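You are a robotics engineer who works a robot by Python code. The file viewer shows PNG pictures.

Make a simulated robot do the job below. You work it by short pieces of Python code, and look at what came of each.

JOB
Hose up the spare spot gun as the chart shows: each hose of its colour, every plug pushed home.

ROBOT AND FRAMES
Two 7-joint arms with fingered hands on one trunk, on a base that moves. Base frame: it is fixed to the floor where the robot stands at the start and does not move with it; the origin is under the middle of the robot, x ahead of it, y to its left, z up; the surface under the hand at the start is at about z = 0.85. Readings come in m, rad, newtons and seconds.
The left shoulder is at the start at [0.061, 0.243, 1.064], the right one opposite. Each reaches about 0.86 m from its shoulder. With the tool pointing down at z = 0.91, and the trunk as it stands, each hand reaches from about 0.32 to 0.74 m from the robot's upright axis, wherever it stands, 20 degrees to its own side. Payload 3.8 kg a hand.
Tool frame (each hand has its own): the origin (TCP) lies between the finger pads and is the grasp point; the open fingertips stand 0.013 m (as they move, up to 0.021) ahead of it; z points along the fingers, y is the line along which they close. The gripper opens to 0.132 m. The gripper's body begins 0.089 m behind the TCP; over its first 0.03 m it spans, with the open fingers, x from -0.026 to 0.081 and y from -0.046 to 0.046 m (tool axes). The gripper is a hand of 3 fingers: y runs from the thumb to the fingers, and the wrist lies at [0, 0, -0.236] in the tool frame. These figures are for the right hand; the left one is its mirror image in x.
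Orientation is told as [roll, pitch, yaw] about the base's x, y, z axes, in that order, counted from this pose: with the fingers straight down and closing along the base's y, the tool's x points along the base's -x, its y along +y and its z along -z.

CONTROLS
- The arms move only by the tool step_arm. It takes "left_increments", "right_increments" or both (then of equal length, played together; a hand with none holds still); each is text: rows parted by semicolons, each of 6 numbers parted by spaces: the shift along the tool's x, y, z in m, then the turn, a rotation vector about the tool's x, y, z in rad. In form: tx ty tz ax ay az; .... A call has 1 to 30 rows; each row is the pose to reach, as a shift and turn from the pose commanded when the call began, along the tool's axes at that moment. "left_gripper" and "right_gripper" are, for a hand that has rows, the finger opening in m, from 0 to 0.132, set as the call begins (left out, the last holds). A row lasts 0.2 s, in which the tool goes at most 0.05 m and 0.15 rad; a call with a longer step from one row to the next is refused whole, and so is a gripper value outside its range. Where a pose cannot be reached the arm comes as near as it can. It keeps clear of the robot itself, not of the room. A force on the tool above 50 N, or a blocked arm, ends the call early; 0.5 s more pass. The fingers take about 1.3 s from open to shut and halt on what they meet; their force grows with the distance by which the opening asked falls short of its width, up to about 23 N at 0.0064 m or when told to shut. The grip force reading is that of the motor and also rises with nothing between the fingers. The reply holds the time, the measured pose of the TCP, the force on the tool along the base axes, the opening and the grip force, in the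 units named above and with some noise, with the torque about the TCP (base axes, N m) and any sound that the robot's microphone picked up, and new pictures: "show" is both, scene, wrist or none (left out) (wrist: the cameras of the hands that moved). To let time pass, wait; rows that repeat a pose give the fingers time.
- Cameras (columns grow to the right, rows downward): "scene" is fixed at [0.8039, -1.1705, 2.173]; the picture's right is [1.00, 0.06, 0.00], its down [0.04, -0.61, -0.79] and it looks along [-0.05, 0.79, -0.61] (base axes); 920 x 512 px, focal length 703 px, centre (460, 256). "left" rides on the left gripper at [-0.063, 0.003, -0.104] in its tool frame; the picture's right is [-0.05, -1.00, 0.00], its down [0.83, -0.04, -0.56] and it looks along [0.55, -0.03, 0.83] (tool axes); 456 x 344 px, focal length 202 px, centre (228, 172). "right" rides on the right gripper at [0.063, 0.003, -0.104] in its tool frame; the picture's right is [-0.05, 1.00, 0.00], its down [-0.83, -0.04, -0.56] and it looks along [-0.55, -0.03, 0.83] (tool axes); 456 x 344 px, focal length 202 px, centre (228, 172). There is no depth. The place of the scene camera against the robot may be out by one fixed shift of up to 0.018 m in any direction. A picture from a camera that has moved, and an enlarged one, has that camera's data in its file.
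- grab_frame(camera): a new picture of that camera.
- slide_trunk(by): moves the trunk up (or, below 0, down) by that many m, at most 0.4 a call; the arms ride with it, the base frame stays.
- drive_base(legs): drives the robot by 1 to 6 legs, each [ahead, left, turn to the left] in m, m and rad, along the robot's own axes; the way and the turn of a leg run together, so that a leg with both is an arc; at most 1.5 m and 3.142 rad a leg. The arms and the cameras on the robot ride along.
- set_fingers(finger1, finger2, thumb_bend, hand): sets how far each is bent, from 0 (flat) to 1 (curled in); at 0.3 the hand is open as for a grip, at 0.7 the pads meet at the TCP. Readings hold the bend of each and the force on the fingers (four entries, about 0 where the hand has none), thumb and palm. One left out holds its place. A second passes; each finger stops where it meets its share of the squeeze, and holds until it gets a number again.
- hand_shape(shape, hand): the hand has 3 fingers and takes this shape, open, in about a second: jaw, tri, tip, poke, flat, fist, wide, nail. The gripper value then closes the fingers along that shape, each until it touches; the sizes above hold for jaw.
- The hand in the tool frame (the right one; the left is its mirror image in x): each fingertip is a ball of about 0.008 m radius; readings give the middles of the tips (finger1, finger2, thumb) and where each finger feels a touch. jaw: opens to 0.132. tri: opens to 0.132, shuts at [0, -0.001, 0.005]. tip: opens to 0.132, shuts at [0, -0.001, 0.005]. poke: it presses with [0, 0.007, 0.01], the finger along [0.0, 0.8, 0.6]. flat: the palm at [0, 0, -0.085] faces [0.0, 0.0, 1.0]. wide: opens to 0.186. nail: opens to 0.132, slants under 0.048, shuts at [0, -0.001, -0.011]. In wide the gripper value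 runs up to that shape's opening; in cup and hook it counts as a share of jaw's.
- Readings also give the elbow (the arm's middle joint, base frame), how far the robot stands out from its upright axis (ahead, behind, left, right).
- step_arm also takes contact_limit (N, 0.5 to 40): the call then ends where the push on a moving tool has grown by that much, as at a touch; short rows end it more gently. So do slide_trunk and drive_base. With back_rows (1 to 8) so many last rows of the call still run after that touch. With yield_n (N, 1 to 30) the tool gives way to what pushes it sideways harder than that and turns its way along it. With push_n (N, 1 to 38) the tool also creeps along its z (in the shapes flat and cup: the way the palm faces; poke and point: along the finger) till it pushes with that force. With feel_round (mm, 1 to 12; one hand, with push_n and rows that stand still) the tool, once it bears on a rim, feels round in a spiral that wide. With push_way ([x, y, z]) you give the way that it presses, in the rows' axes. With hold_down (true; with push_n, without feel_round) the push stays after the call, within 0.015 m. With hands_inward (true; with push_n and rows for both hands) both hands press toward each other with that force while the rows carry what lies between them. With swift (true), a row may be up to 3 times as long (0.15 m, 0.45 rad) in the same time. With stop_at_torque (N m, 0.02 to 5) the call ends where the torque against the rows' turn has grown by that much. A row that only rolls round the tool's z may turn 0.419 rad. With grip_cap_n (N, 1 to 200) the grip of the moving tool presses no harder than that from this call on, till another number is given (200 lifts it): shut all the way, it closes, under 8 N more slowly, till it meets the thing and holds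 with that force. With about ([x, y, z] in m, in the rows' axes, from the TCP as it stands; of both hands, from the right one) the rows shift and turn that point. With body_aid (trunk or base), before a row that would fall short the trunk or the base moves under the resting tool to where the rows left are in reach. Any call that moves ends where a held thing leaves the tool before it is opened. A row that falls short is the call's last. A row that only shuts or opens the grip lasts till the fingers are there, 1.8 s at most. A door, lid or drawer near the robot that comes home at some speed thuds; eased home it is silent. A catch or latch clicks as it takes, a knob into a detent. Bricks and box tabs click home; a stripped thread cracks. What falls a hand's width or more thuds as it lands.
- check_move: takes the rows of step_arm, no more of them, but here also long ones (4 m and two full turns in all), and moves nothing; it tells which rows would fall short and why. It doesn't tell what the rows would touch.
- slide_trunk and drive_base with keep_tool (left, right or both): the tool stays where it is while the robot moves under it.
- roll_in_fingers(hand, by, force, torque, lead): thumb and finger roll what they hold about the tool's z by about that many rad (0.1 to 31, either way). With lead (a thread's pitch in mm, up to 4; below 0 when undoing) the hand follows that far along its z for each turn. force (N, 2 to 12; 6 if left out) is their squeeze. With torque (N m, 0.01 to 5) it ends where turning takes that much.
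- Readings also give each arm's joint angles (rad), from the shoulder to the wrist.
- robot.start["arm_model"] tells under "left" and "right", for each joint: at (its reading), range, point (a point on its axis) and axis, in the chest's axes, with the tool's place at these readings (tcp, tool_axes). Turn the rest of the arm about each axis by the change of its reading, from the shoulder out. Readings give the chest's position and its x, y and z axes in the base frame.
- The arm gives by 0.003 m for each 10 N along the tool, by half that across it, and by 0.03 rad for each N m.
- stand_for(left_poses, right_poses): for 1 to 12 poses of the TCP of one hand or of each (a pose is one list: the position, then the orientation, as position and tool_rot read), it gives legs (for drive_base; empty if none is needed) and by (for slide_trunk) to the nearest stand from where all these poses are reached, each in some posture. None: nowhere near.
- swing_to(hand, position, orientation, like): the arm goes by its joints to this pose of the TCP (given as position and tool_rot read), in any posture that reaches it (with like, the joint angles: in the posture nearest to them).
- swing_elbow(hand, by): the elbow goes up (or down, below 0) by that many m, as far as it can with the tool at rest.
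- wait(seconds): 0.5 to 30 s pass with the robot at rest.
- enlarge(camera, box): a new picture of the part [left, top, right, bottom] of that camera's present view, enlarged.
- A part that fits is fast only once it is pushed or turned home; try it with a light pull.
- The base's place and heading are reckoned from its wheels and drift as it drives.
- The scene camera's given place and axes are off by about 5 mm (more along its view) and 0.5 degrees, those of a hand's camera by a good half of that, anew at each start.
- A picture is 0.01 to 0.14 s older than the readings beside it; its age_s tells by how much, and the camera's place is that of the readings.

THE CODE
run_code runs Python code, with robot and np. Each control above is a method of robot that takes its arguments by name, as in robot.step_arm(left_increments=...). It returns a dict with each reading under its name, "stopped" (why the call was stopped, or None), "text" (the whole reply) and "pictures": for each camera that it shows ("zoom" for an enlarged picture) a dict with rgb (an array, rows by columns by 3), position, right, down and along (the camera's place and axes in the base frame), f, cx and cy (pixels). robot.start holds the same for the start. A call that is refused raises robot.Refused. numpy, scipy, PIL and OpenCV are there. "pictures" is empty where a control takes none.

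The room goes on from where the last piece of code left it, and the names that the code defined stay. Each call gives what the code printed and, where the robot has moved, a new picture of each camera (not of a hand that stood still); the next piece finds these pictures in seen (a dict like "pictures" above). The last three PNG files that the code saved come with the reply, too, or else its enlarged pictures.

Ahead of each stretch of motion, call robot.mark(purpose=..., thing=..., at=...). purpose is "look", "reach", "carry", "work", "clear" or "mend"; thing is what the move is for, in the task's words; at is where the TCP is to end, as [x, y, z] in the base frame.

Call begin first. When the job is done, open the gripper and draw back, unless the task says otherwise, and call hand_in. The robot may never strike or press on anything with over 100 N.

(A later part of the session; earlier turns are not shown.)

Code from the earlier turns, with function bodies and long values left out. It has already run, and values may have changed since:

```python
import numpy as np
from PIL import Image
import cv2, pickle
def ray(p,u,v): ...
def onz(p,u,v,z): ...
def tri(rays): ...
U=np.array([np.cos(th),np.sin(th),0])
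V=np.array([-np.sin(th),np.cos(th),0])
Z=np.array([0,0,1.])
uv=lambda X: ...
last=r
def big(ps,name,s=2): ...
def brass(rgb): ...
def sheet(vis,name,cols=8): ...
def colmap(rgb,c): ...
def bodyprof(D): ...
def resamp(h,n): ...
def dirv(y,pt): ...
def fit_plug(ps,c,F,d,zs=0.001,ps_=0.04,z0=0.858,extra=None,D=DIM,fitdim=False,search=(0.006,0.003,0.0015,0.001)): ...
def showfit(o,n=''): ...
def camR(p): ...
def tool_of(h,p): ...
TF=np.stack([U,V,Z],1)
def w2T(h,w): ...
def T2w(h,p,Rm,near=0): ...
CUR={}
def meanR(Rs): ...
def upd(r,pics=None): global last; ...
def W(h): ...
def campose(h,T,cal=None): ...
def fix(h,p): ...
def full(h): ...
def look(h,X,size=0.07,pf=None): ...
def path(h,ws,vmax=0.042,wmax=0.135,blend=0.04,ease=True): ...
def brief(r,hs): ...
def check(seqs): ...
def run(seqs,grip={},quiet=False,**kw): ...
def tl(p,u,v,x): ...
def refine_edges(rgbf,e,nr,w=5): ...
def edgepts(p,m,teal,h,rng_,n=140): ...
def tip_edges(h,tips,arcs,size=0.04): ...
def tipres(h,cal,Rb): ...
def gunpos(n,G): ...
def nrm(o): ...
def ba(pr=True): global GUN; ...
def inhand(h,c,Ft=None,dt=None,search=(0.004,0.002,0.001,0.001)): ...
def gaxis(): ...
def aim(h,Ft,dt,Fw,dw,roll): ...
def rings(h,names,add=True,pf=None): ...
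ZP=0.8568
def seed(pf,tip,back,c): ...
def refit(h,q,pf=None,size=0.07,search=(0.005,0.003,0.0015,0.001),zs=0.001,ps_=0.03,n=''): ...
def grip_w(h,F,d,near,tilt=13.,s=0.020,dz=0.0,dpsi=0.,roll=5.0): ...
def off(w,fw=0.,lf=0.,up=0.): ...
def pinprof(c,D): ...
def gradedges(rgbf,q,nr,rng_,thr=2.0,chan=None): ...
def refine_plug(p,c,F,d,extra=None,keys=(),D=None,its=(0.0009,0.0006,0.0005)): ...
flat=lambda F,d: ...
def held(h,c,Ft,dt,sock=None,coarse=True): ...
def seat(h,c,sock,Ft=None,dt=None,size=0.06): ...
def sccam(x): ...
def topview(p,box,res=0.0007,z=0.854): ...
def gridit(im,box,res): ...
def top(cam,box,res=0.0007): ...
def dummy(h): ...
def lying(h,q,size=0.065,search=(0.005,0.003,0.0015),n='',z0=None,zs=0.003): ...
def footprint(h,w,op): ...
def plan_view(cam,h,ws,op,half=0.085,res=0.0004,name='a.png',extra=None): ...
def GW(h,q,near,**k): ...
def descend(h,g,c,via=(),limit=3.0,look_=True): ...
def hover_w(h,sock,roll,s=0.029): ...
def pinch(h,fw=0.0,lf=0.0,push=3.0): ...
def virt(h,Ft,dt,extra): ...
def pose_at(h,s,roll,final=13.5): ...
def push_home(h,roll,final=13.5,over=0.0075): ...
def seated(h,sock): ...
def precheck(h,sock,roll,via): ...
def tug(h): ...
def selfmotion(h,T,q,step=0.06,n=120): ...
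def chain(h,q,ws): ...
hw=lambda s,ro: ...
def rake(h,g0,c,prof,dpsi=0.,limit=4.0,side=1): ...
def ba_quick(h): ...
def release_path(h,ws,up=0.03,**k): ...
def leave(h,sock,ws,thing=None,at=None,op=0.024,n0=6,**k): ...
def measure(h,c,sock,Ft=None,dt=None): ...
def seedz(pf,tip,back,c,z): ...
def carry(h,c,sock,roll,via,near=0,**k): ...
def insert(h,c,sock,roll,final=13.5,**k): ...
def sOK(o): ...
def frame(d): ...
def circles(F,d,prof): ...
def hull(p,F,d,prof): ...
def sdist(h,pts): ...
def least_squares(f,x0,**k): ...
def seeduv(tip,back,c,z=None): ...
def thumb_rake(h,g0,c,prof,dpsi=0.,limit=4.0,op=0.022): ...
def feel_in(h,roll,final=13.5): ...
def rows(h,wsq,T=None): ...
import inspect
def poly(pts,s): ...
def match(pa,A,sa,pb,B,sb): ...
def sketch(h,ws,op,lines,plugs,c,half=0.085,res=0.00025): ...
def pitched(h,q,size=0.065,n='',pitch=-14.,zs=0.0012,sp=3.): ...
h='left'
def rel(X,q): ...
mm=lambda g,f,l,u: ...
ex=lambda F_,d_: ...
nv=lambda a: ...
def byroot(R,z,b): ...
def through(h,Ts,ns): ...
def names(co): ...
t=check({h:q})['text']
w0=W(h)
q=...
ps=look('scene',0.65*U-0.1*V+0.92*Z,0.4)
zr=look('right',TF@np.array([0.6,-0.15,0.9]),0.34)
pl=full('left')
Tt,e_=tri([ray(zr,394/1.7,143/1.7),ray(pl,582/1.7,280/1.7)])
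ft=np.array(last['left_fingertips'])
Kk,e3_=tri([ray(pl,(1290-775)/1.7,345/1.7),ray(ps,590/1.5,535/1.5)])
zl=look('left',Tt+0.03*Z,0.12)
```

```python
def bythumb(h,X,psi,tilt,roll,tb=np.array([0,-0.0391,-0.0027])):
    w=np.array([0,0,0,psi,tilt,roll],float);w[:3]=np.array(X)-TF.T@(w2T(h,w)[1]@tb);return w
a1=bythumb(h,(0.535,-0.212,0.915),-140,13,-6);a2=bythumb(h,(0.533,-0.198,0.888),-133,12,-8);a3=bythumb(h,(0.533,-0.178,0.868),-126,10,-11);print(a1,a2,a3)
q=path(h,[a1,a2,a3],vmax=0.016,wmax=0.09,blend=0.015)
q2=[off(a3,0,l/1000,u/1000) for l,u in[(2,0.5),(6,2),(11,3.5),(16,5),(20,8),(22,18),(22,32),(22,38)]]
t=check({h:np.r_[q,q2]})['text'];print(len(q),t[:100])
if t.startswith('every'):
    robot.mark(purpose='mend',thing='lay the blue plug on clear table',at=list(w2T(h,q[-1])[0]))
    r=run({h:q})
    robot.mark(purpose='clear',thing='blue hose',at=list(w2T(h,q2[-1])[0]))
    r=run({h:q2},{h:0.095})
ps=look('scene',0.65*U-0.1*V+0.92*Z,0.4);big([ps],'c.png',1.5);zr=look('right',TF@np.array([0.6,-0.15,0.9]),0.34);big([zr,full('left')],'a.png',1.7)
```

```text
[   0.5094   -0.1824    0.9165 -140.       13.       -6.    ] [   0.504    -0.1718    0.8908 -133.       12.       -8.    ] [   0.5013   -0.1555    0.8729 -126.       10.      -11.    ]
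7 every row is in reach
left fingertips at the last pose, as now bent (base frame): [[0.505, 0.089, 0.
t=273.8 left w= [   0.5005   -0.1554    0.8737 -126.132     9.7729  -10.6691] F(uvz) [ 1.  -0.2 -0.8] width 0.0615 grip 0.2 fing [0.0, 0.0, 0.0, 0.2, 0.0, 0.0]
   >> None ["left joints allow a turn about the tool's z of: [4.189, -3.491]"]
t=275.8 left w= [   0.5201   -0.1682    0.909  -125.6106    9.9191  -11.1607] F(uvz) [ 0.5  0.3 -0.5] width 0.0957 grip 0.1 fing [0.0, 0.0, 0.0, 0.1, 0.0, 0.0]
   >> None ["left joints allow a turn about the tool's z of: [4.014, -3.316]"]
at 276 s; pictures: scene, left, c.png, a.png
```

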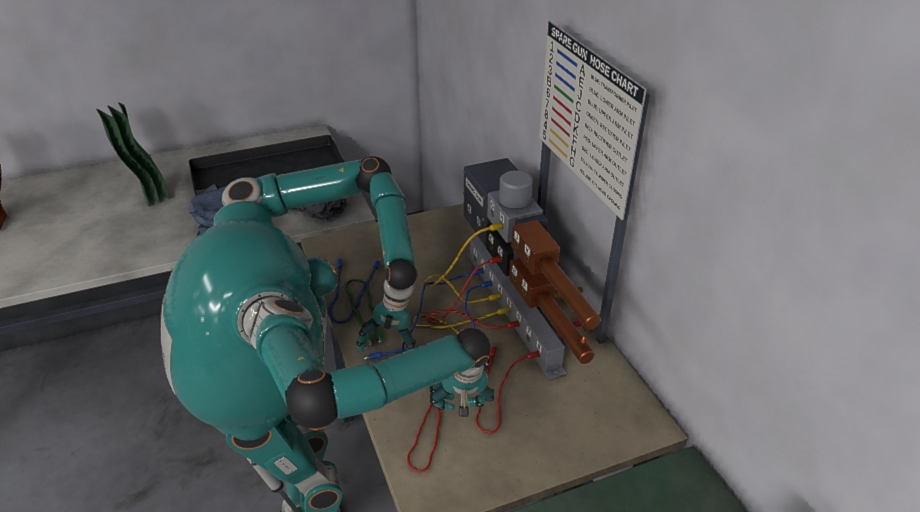

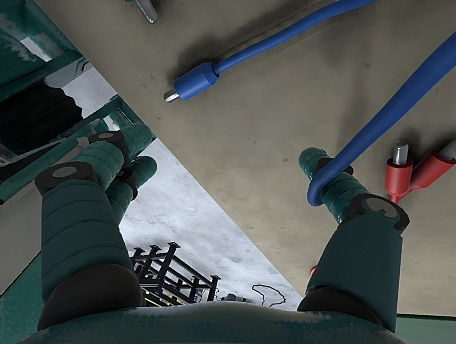

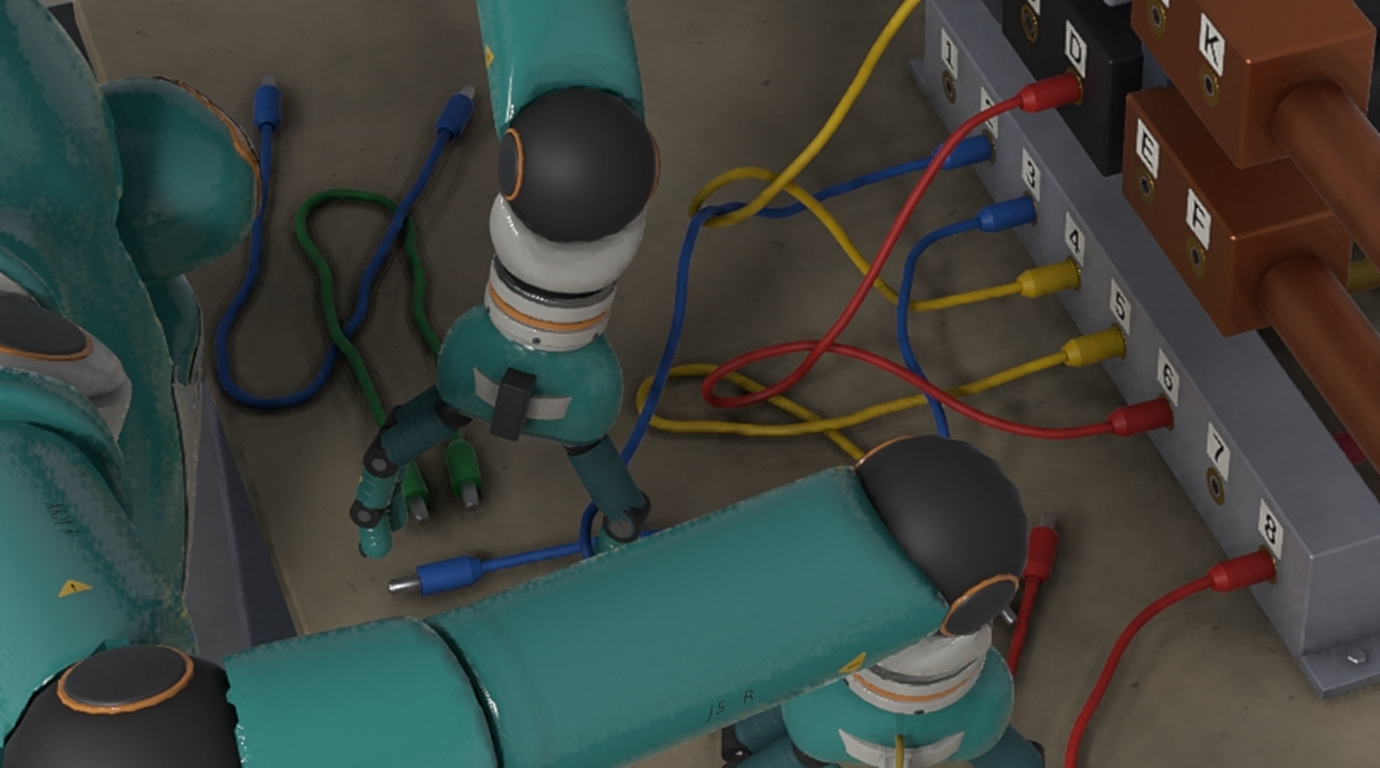

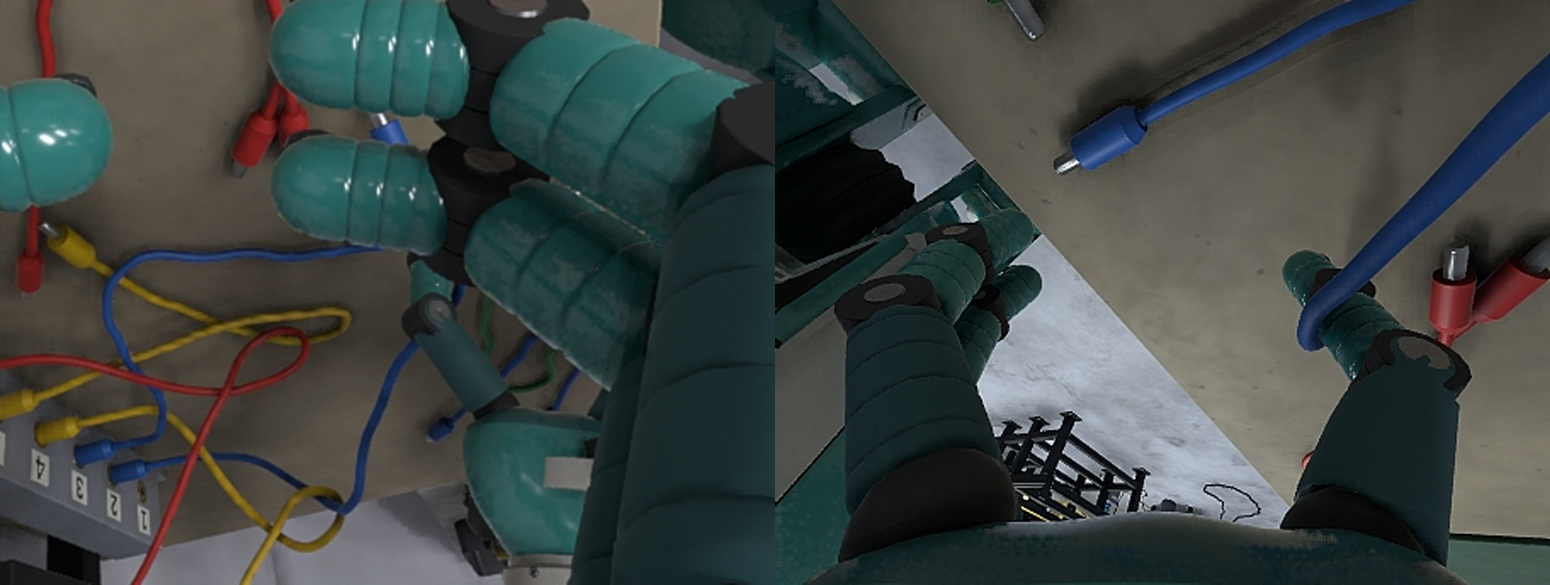

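```python
tb=np.array(last['left_fingertips'][2]);print(tb,last['left_bend'])
a1=bythumb(h,(0.535,-0.205,0.895),-132,10,-11,tb);a2=bythumb(h,(0.517,-0.196,0.879),-138,10,-10,tb);print(a1,a2)
q=path(h,[a1,a2],vmax=0.016,wmax=0.09,blend=0.015);t=check({h:q})['text'];print(len(q),t[:300])
if t.startswith('every'):
    robot.mark(purpose='mend',thing='let the blue hose off the thumb',at=list(w2T(h,q[-1])[0]))
    r=run({h:q})
    r=robot.set_fingers(thumb_bend=0.1,hand='left');upd(r);print(r['stopped'],r['left_fingertips'],r['left_bend'])
ps=look('scene',0.62*U-0.13*V+0.9*Z,0.34);big([ps],'c.png',1.5);zr=look('right',TF@np.array([0.58,-0.2,0.88]),0.3);big([zr,full('left')],'a.png',1.7)
```

```text
[-0.0004 -0.0558  0.0043] [0.41, 0.41, 0.41]
[   0.4951   -0.1686    0.9099 -132.       10.      -11.    ] [   0.481    -0.1555    0.8929 -138.       10.      -10.    ]
5 every row is in reach
left fingertips at the last pose, as now bent (base frame): [[0.454, 0.096, 0.896], [0.445, 0.074, 0.9], [0.551, 0.043, 0.88]]
t=277.1 left w= [   0.4806   -0.1556    0.8931 -137.845    10.0218  -10.0232] F(uvz) [2.1 1.7 1. ] width 0.0948 grip 0.0 fing [0.0, 0.0, 0.1, 0.1, 0.0, 0.0]
   >> None ["left joints allow a turn about the tool's z of: [4.014, -3.491]"]
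None [[-0.0127, 0.055, 0.0051], [0.012, 0.0551, 0.0052], [0.0002, -0.0789, 0.0006]] [0.41, 0.41, 0.34]
at 279 s; pictures: scene, left, c.png, a.png
```

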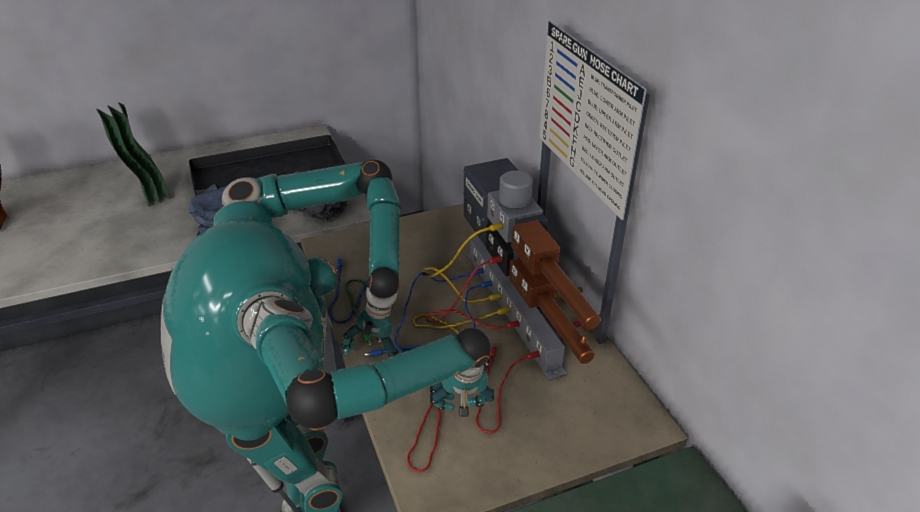

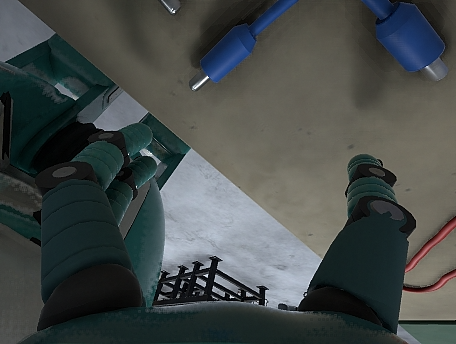

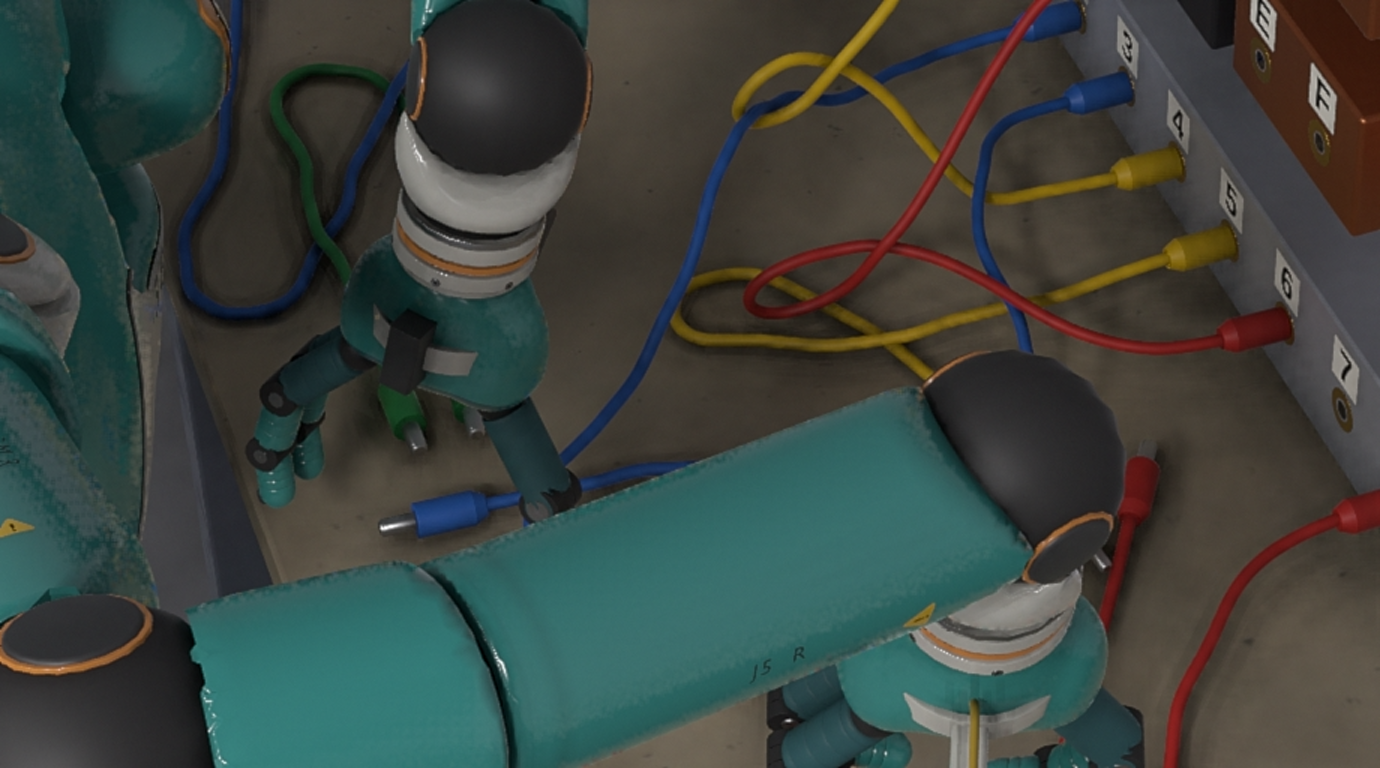

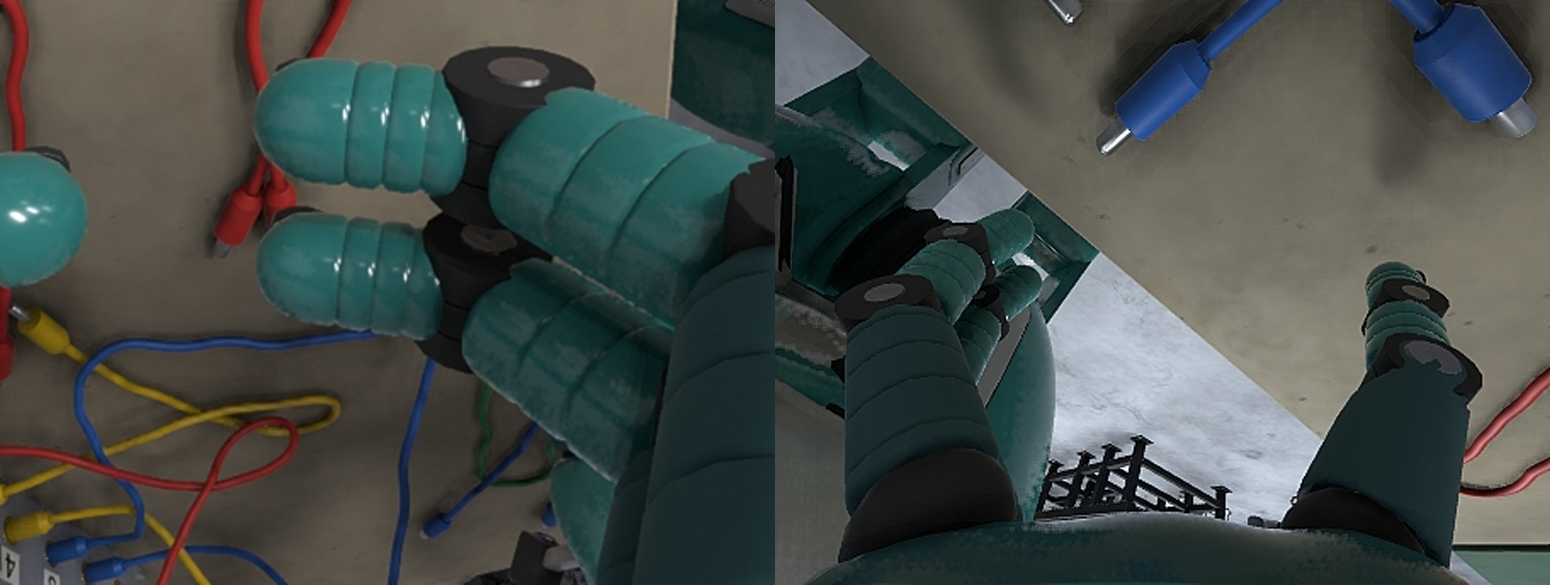

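```python
pl=full('left');b2a=seedz(pl,(440,73),(392,8),'b',ZP+0.001);o=lying(h,b2a,0.06,n='b2a',zs=0.003)
b3b=seedz(pl,(193,88),(253,27),'b',ZP);o3=lying(h,b3b,0.065,n='b3b')
big(o['vis']+o3['vis'],'b.png',1.5)
g=GW(h,b2a,-90);print(g)
im=top('left',(0.44,0.66,-0.3,-0.08),0.0003)
for X_,r_ in footprint(h,g,0.022):
    a=uv(X_);cv2.circle(im,(int((-0.08-a[1])/0.0003),int((0.66-a[0])/0.0003)),int(r_/0.0003),(255,255,255),1,cv2.LINE_AA)
im2=top('scene',(0.44,0.66,-0.3,-0.08),0.0003);Image.fromarray(np.concatenate([im,im2],1)).save('a.png')
```

```text
b2a F uvz [ 0.5854 -0.1872  0.8558] yaw_t -78.2 pitch -3.8 (127, 56, 13, 'sd z 0.2 pitch 0.3')
b3b F uvz [ 0.4963 -0.1161  0.8577] yaw_t 175.2 pitch 4.3 (130, 71, 11, 'sd z 0.2 pitch 0.5')
[  0.58    -0.1696   0.8498 -78.1816  15.      -5.    ]
at 279 s; pictures: b.png, a.png
```

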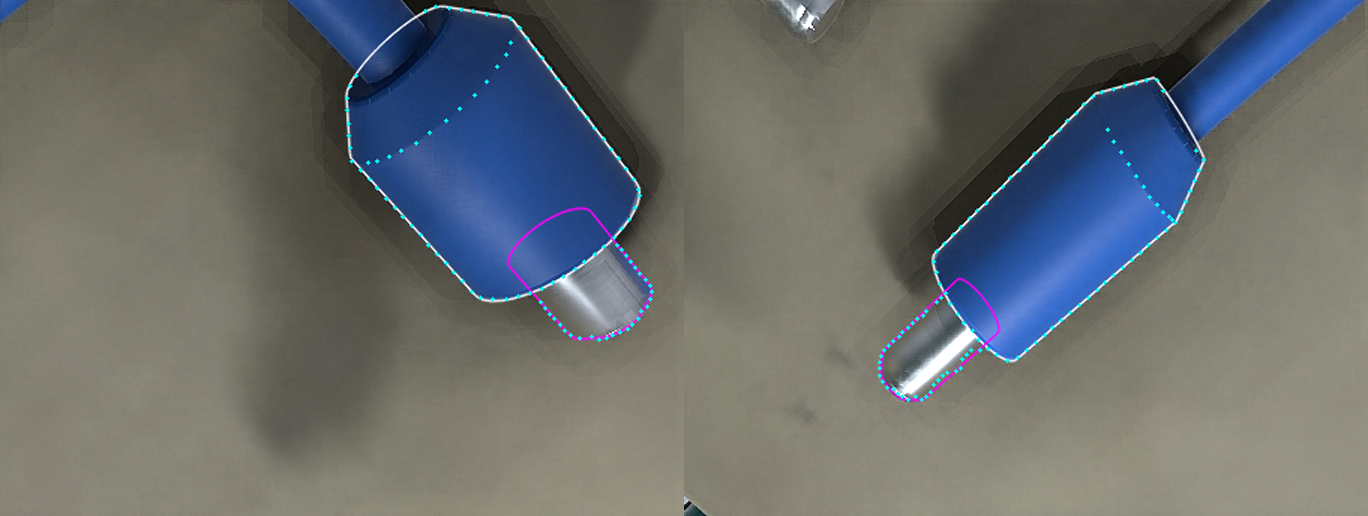

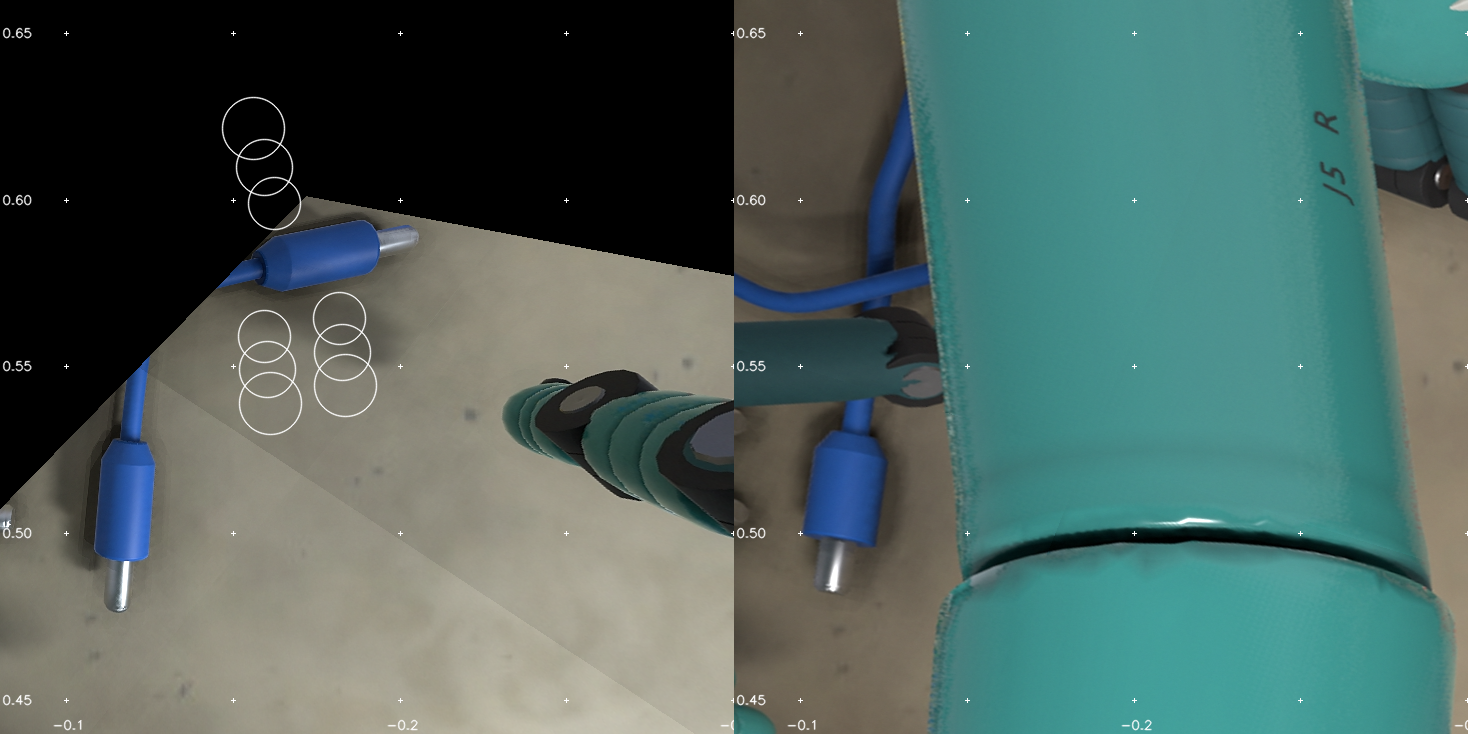

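```python
hv=off(g,0,0,0.036);q=path(h,[[0.53,-0.163,0.91,-108,13,-7],hv]);t=check({h:q})['text'];print(t[:80])
viaE=[[0.585,-0.172,0.90,-76,15,-5],[0.66,-0.175,0.99,-42,15,-6],[0.77,-0.15,1.018,-8,15,-8]]
print(precheck(h,'E',-8,[[0.53,-0.163,0.91,-108,13,-7],hv,g]+viaE))
if t.startswith('every'):
    robot.mark(purpose='reach',thing='free plug of the blue hose from socket 2',at=list(w2T(h,g)[0]))
    r=run({h:np.r_[q,q[-1:]]},{h:0.022})
    o=lying(h,b2a,n='b2a');g=GW(h,b2a,-80);print(g,last['left_shape'],last['left_fingertips'])
    plan_view(h,h,[g],0.022,name='b.png',extra=o['vis'][0])
```

```text
every row is in reach
left fingertips at the last pose, as now bent (base frame)
every row is in reach
True
t=281.4 left w= [  0.5811  -0.1696   0.8866 -78.5233  15.0796  -5.1145] F(uvz) [-0.1 -0.7  0.6] width 0.0221 grip 0.1 fing [0.1, 0.0, 0.0, 0.1, 0.0, 0.0]
   >> None ["left joints allow a turn about the tool's z of: [4.887, -2.967]"]
b2a F uvz [ 0.5861 -0.1891  0.856 ] yaw_t -78.2 pitch -3.8 (130, 46, 11, 'sd z 0.3 pitch 0.3')
[  0.5808  -0.1714   0.8498 -78.2158  15.      -5.    ] nail [[-0.0121, 0.0189, -0.0106], [0.0116, 0.0185, -0.0108], [-0.0003, -0.0202, -0.0114]]
at 281 s; pictures: scene, left, b.png
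```

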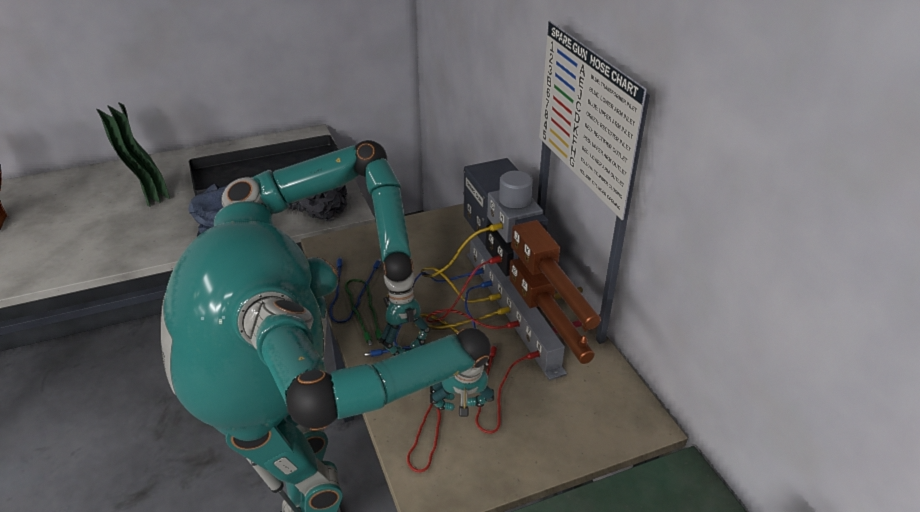

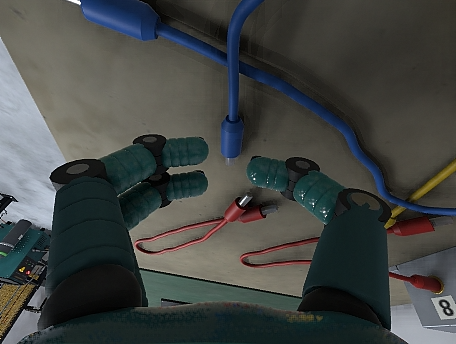

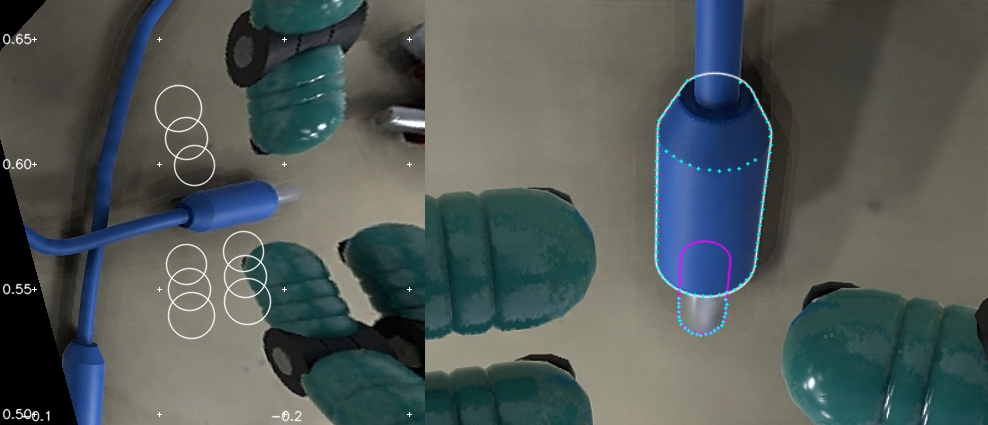

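```python
g=GW(h,b2a,-80,tilt=14.)
o=descend(h,g,'b');ok,fw=sOK(o);print(ok,fw)
ok=ok and pinch(h,fw) and carry(h,'b','E',-8,viaE) and insert(h,'b','E',-8)
print(ok)
ps=look('scene',0.76*U-0.08*V+0.97*Z,0.4);big([ps],'c.png',1.5)
```

```text
t=284.2 left w= [  0.5802  -0.1701   0.85   -77.9766  13.964   -4.874 ] F(uvz) [-0.2  0.5  0.3] width 0.0222 grip 0.1 fing [0.0, 0.1, 0.0, 0.0, 0.2, 0.1]
   >> stopped in row 11 (left hand): the force on the tool changed by as much as was asked; the commanded pose now lies on the row's line, as far along as the tool got ["left joints allow a turn about the tool's z of: [4.887, -1.047]", "stopped in row 11 (left hand): the force on the tool changed by as much as was asked; the commanded pose now lies on the row's line, as far along as the tool got"]
   height over plan 0.2 mm
held F uvz [ 0.5862 -0.1882  0.8565] yaw_t -78.1 pitch -4.0 (129, 35, 11, 'sd z 0.2 pitch 0.2')
   in tool [ 0.0201 -0.0015 -0.0019] tilt 18.0 yaw -0.2
   s=22.4
True 0.0016519641733385333
t=285.3 left w= [  0.5801  -0.1716   0.849  -77.9444  13.9471  -4.9334] F(uvz) [-0.2 -0.6  0. ] width 0.0114 grip 22.6 fing [5.0, 5.6, 0.0, 0.1, 10.4, 0.0]
   >> None ['left_mean force: [-0.26, 0.0, 0.98]', 'left_touch: [[-0.0098, 0.0061, -0.0108], [0.0116, 0.0068, -0.0086], [0.0001, -0.0084, -0.012]]', 'right_mean force: [0.04, -0.12, -0.16]', "left joints allow a turn about the tool's z of: [4.887, -1.047]"]
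t=288.9 left w= [ 0.8415 -0.1389  1.0024 -3.1052 17.3709 -8.063 ] F(uvz) [-0.8  0.3  0.1] width 0.0085 grip 22.7 fing [9.8, 10.0, 0.0, 0.1, 19.9, 0.0]
   >> None ['left_touch: [[-0.009, 0.0063, -0.0127], [0.0121, 0.0064, -0.0076], [0.0014, -0.0076, -0.0095]]', "left joints allow a turn about the tool's z of: [5.585, -0.873]"]
held F uvz [ 0.8603 -0.1364  1.0094] yaw_t 1.6 pitch -1.8 (59, 34, 10, 'sd z 0.3 pitch 0.3')
   in tool [ 0.0199 -0.0025 -0.0015] tilt 18.4 yaw -4.9
   ring off(vz mm) [ 0.5 -0.2] r 0.01048 q 0.87
   tip-socket (uvz mm) [-13.2   0.2  -0.3]
t=290.9 left w= [ 0.864  -0.1383  1.0022 -4.819  19.1837 -8.1323] F(uvz) [-3.3  0.2 -1.9] width 0.0082 grip 23.1 fing [10.1, 9.7, 0.0, 0.0, 21.3, 0.1]
   >> None ['left_touch: [[-0.0087, 0.0055, -0.01], [0.0117, 0.0057, -0.0067], [0.0005, -0.0078, -0.0099]]', "left joints allow a turn about the tool's z of: [5.411, -0.524]"]
   body 6.8 mm from the ring
t=292.6 left w= [ 0.8735 -0.1386  1.0006 -4.902  18.9618 -8.1039] F(uvz) [-12.    2.   -1.5] width 0.0081 grip 22.6 fing [11.9, 10.6, 0.0, 0.0, 23.2, 0.0]
   >> None ['left_touch: [[-0.0088, 0.0059, -0.0108], [0.0105, 0.0061, -0.0072], [0.0009, -0.0079, -0.0088]]', "left joints allow a turn about the tool's z of: [5.411, -0.698]", 'heard: snap']
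t=293.5 left w= [ 0.8724 -0.1384  1.0022 -4.9048 19.2998 -8.2097] F(uvz) [ 2.3 -0.9 -0.7] width 0.007 grip 22.7 fing [9.9, 11.0, 0.1, 0.0, 19.6, 0.0]
   >> None ['left_mean force: [2.12, -0.12, -2.58]', 'left_touch: [[-0.0091, 0.0062, -0.0115], [0.0121, 0.0053, -0.0059], [0.0013, -0.008, -0.0086]]', 'right_mean force: [0.12, 0.0, 0.1]', "left joints allow a turn about the tool's z of: [5.411, -0.524]"]
   pull 1.9 N, hand came back 1.1 mm
RESULT True
True
at 294 s; pictures: scene, left, a.png, c.png
```

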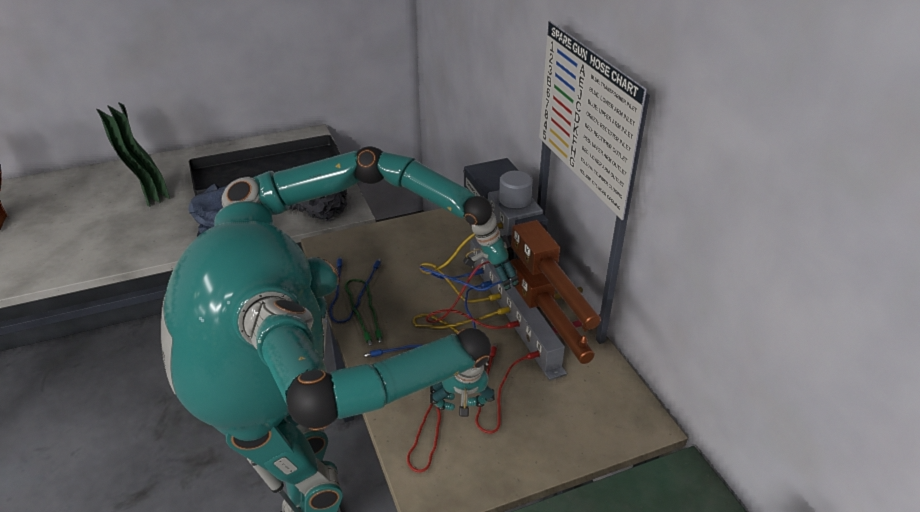

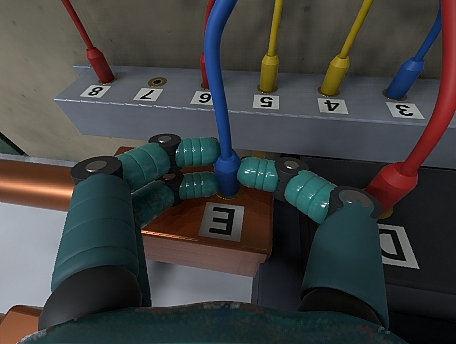

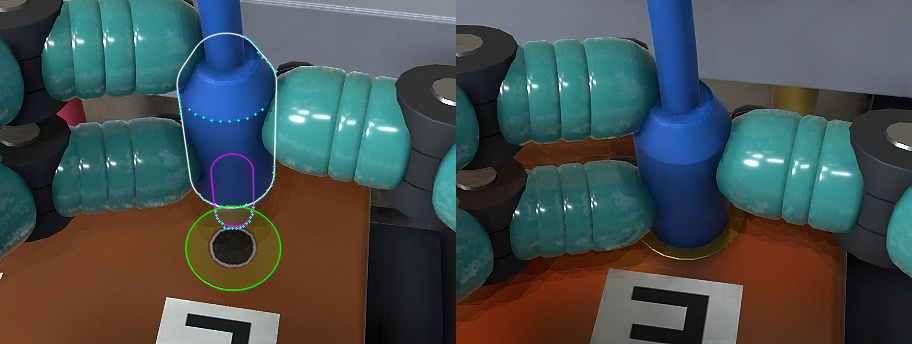

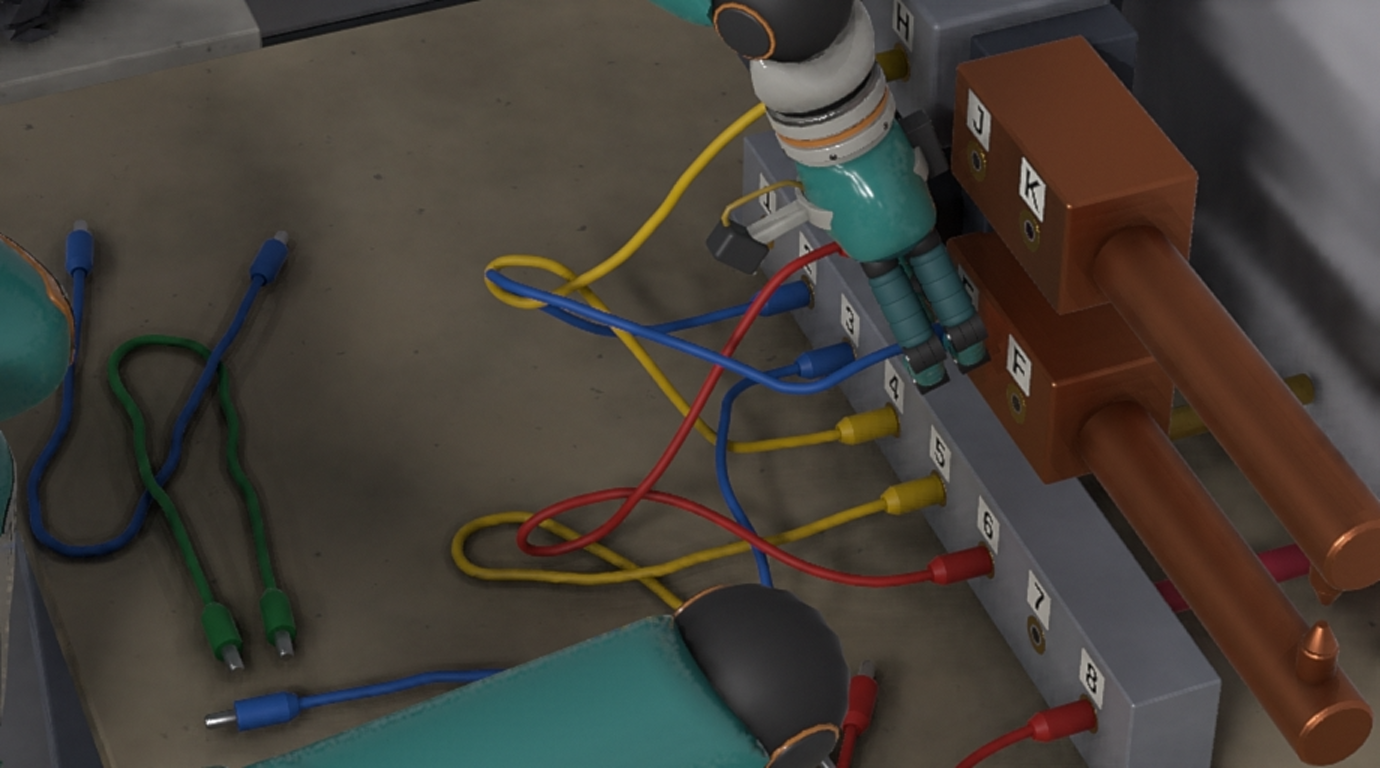

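```python
gn=seedz(ps,(235/1.5,668/1.5),(211/1.5,604/1.5),'g',ZP);gf=seedz(ps,(285/1.5,657/1.5),(271/1.5,589/1.5),'g',ZP)
zs_=look('scene',0.52*U-0.06*V+0.857*Z,0.1);vis=[]
for q_,n_ in((gn,'near'),(gf,'far')):
    o=fit_plug([zs_],'g',q_['F'],q_['d'],z0=ZP,zs=0.0005,ps_=0.03,search=(0.004,0.002,0.0015));showfit(o,n_);q_.update(F=o['F'],d=o['d']);vis.append(o['vis'][0])
big(vis,'b.png',0.8)
g=GW(h,gn,-90);print(g);hv=off(g,-0.002,-0.004,0.045)
wsL=[[0.79,-0.125,1.075,-12,17,-7],[0.60,-0.065,1.02,-68,15,-5],hv]
viaC=[[0.49,-0.03,0.90,-92,15,-5],[0.60,-0.02,1.02,-50,15,-6],[0.76,0.005,1.035,-10,15,-8]]
print(check({h:path(h,wsL+[g,off(g,0,-0.036,0)])})['text'][:300]);print(precheck(h,'C',-9,wsL+[off(g,0,-0.036,0)]+viaC))
Image.fromarray(top('scene',(0.42,0.72,-0.2,0.35),0.0005)).save('a.png')
```

```text
near F uvz [ 0.506  -0.0673  0.8569] yaw_t -90.8 pitch 0.4 [(117, 0.12)]
far F uvz [ 0.5347 -0.0677  0.8571] yaw_t -97.6 pitch 1.3 [(120, 0.16)]
[  0.5047  -0.0489   0.8498 -90.781   15.      -5.    ]
every row is in reach
left fingertips at the last pose, as now bent (base frame): [[0.427, 0.164, 0.86], [0.437, 0.142, 0.866], [0.455, 0.164, 0.862]]
every row is in reach
True
at 294 s; pictures: scene, b.png, a.png
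```

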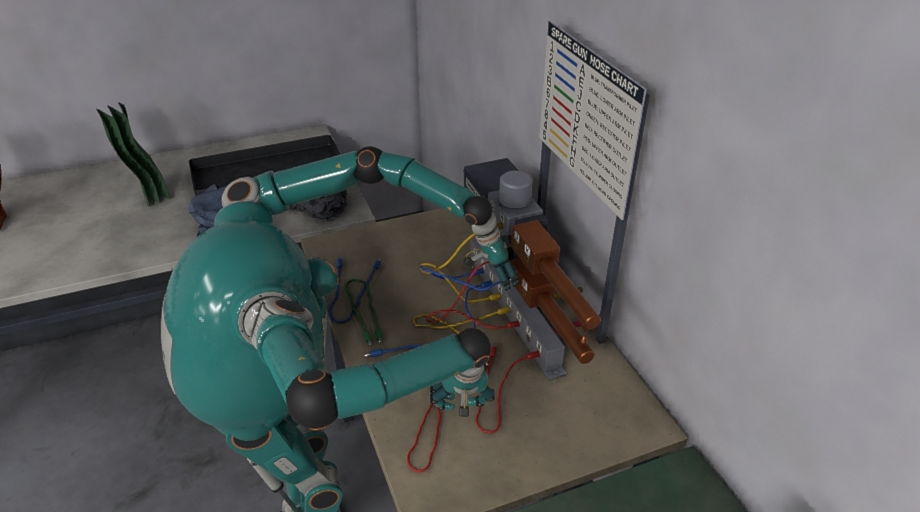

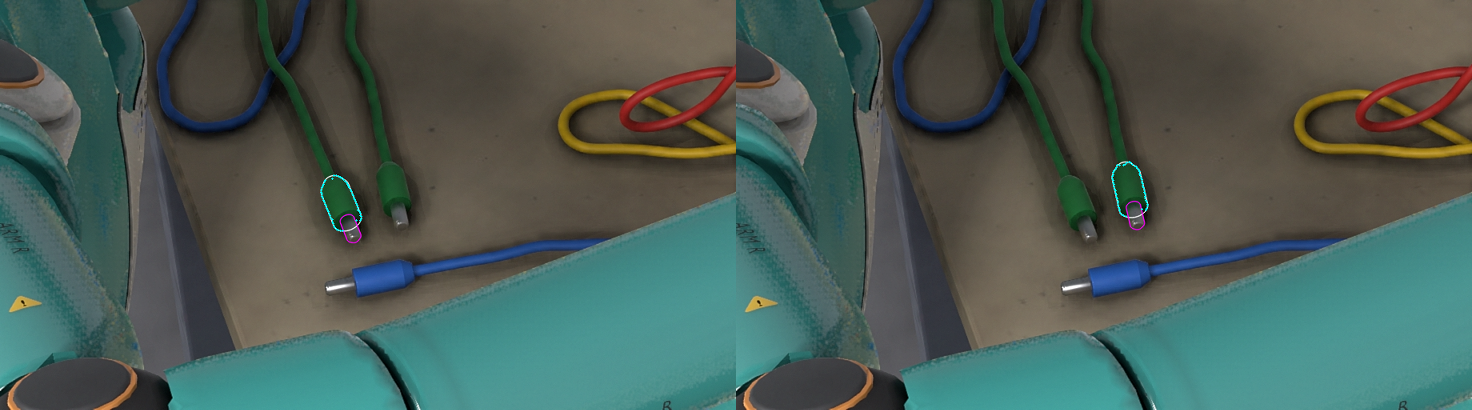

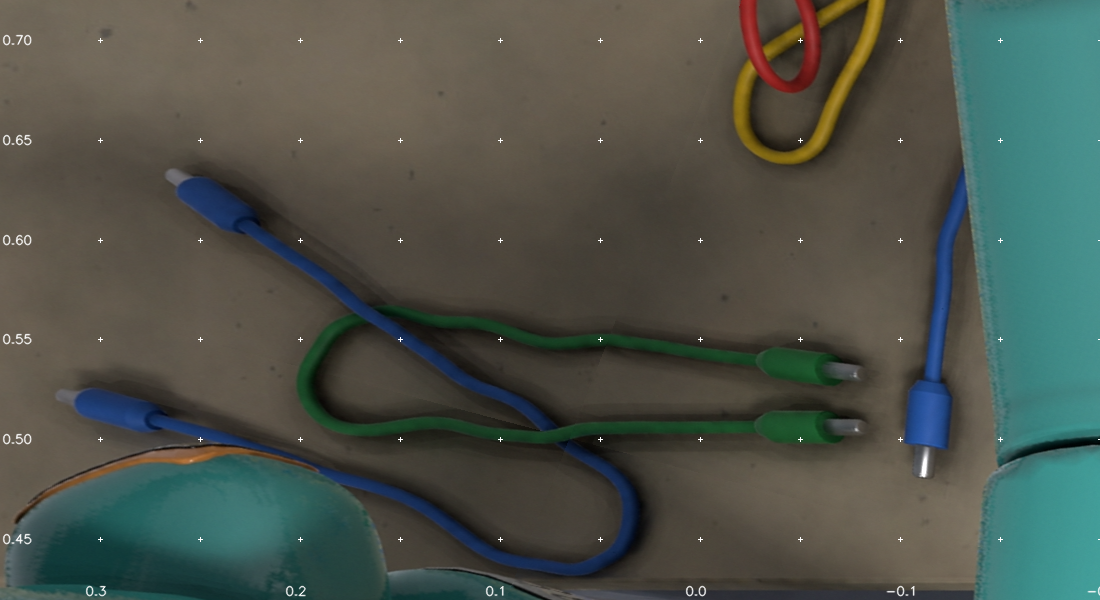

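```python
ok=leave(h,'E',wsL,thing='green hose plug',at=g,op=0.022)
o=lying(h,gn,n='near');o2=lying(h,gf,n='far');g=GW(h,gn,-90);print(g,rel(gf['F']-0.02*gf['d'],gn))
plan_view(h,h,[g,off(g,0,-0.03,0)],0.022,name='b.png',extra=o['vis'][0])
```

```text
t=297.7 left w= [  0.5008  -0.0488   0.8975 -90.564   14.7856  -5.1956] F(uvz) [-0.5  0.4 -0.9] width 0.0226 grip 0.1 fing [0.1, 0.1, 0.1, 0.0, 0.1, 0.0]
   >> None ["left joints allow a turn about the tool's z of: [6.283, -1.047]"]
near F uvz [ 0.5067 -0.0692  0.8552] yaw_t -90.1 pitch -0.2 (131, 48, 6, 'sd z 0.3 pitch 0.4')
far F uvz [ 0.5357 -0.0694  0.8551] yaw_t -97.7 pitch 0.7 (131, 24, 8, 'sd z 0.3 pitch 0.5')
[  0.5051  -0.0508   0.8498 -90.1049  15.      -5.    ] [19.6 31.7  6. ]
at 298 s; pictures: scene, left, b.png
```

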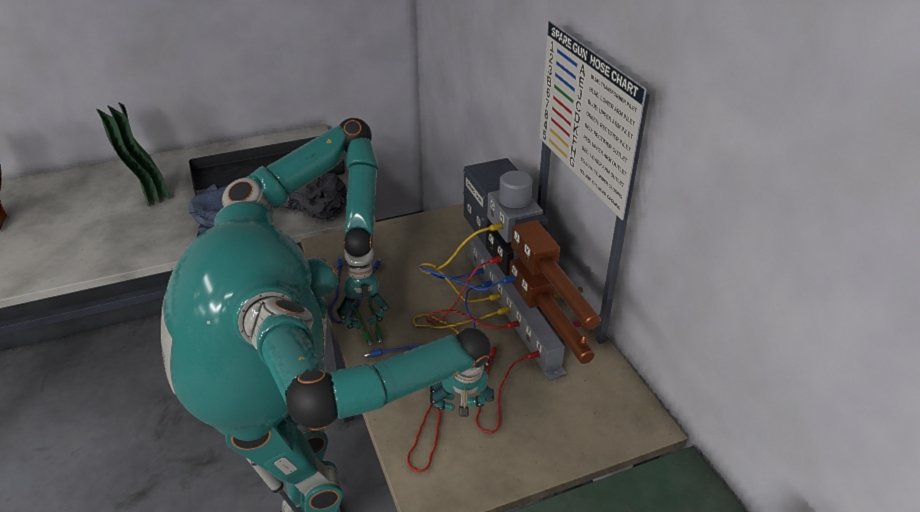

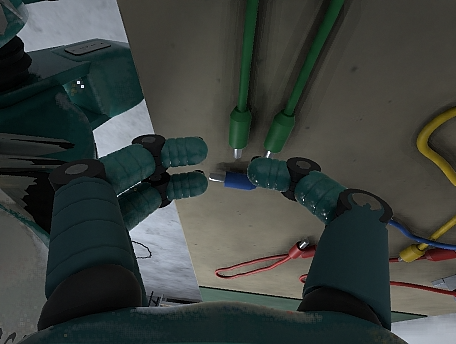

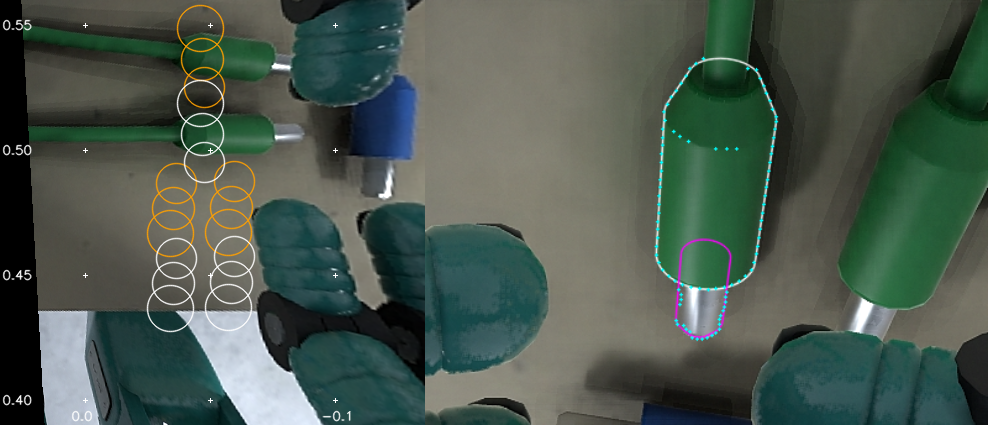

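```python
ps=look('scene',0.76*U-0.0*V+1.0*Z,0.3);zr=look('right',TF@np.array([0.76,0.0,1.0]),0.36);big([ps],'c.png',1.2);big([zr],'a.png',2.5)
src=inspect.getsource(thumb_rake).replace("def thumb_rake(h,g0,c,prof,dpsi=0.,limit=4.0,op=0.022):","def thumb_rows(h,g0,prof,dpsi=0.,op=0.022):");src=src[:src.index("    r=run(")]+"    return np.array(q)\n";exec(src)
P32=[(16.2,22,-8.5),(14.8,20.2,-8.5),(11,19.8,-8),(7,19.2,-7),(3,18,-5.3),(-1,16,-2.5),(-4.5,13.5,1),(-7.8,11.5,3.8),(-10,10.8,5)]
qq=thumb_rows(h,g,P32,-11.);print(check({h:qq})['text'][:400]);print(qq[[0,4,8,-1]])
```

```text
every row is in reach
left fingertips at the last pose, as now bent (base frame): [[0.428, 0.172, 0.854], [0.434, 0.149, 0.861], [0.47, 0.171, 0.855]]
[[   0.5016   -0.0492    0.8948  -90.4645   14.832    -2.2282]
 [   0.5043   -0.0508    0.8667  -90.1049   15.        8.5   ]
 [   0.4946   -0.0495    0.8547  -93.9675   15.        7.    ]
 [   0.475    -0.0466    0.8462 -101.1049   15.       -5.    ]]
at 298 s; pictures: scene, c.png, a.png
```

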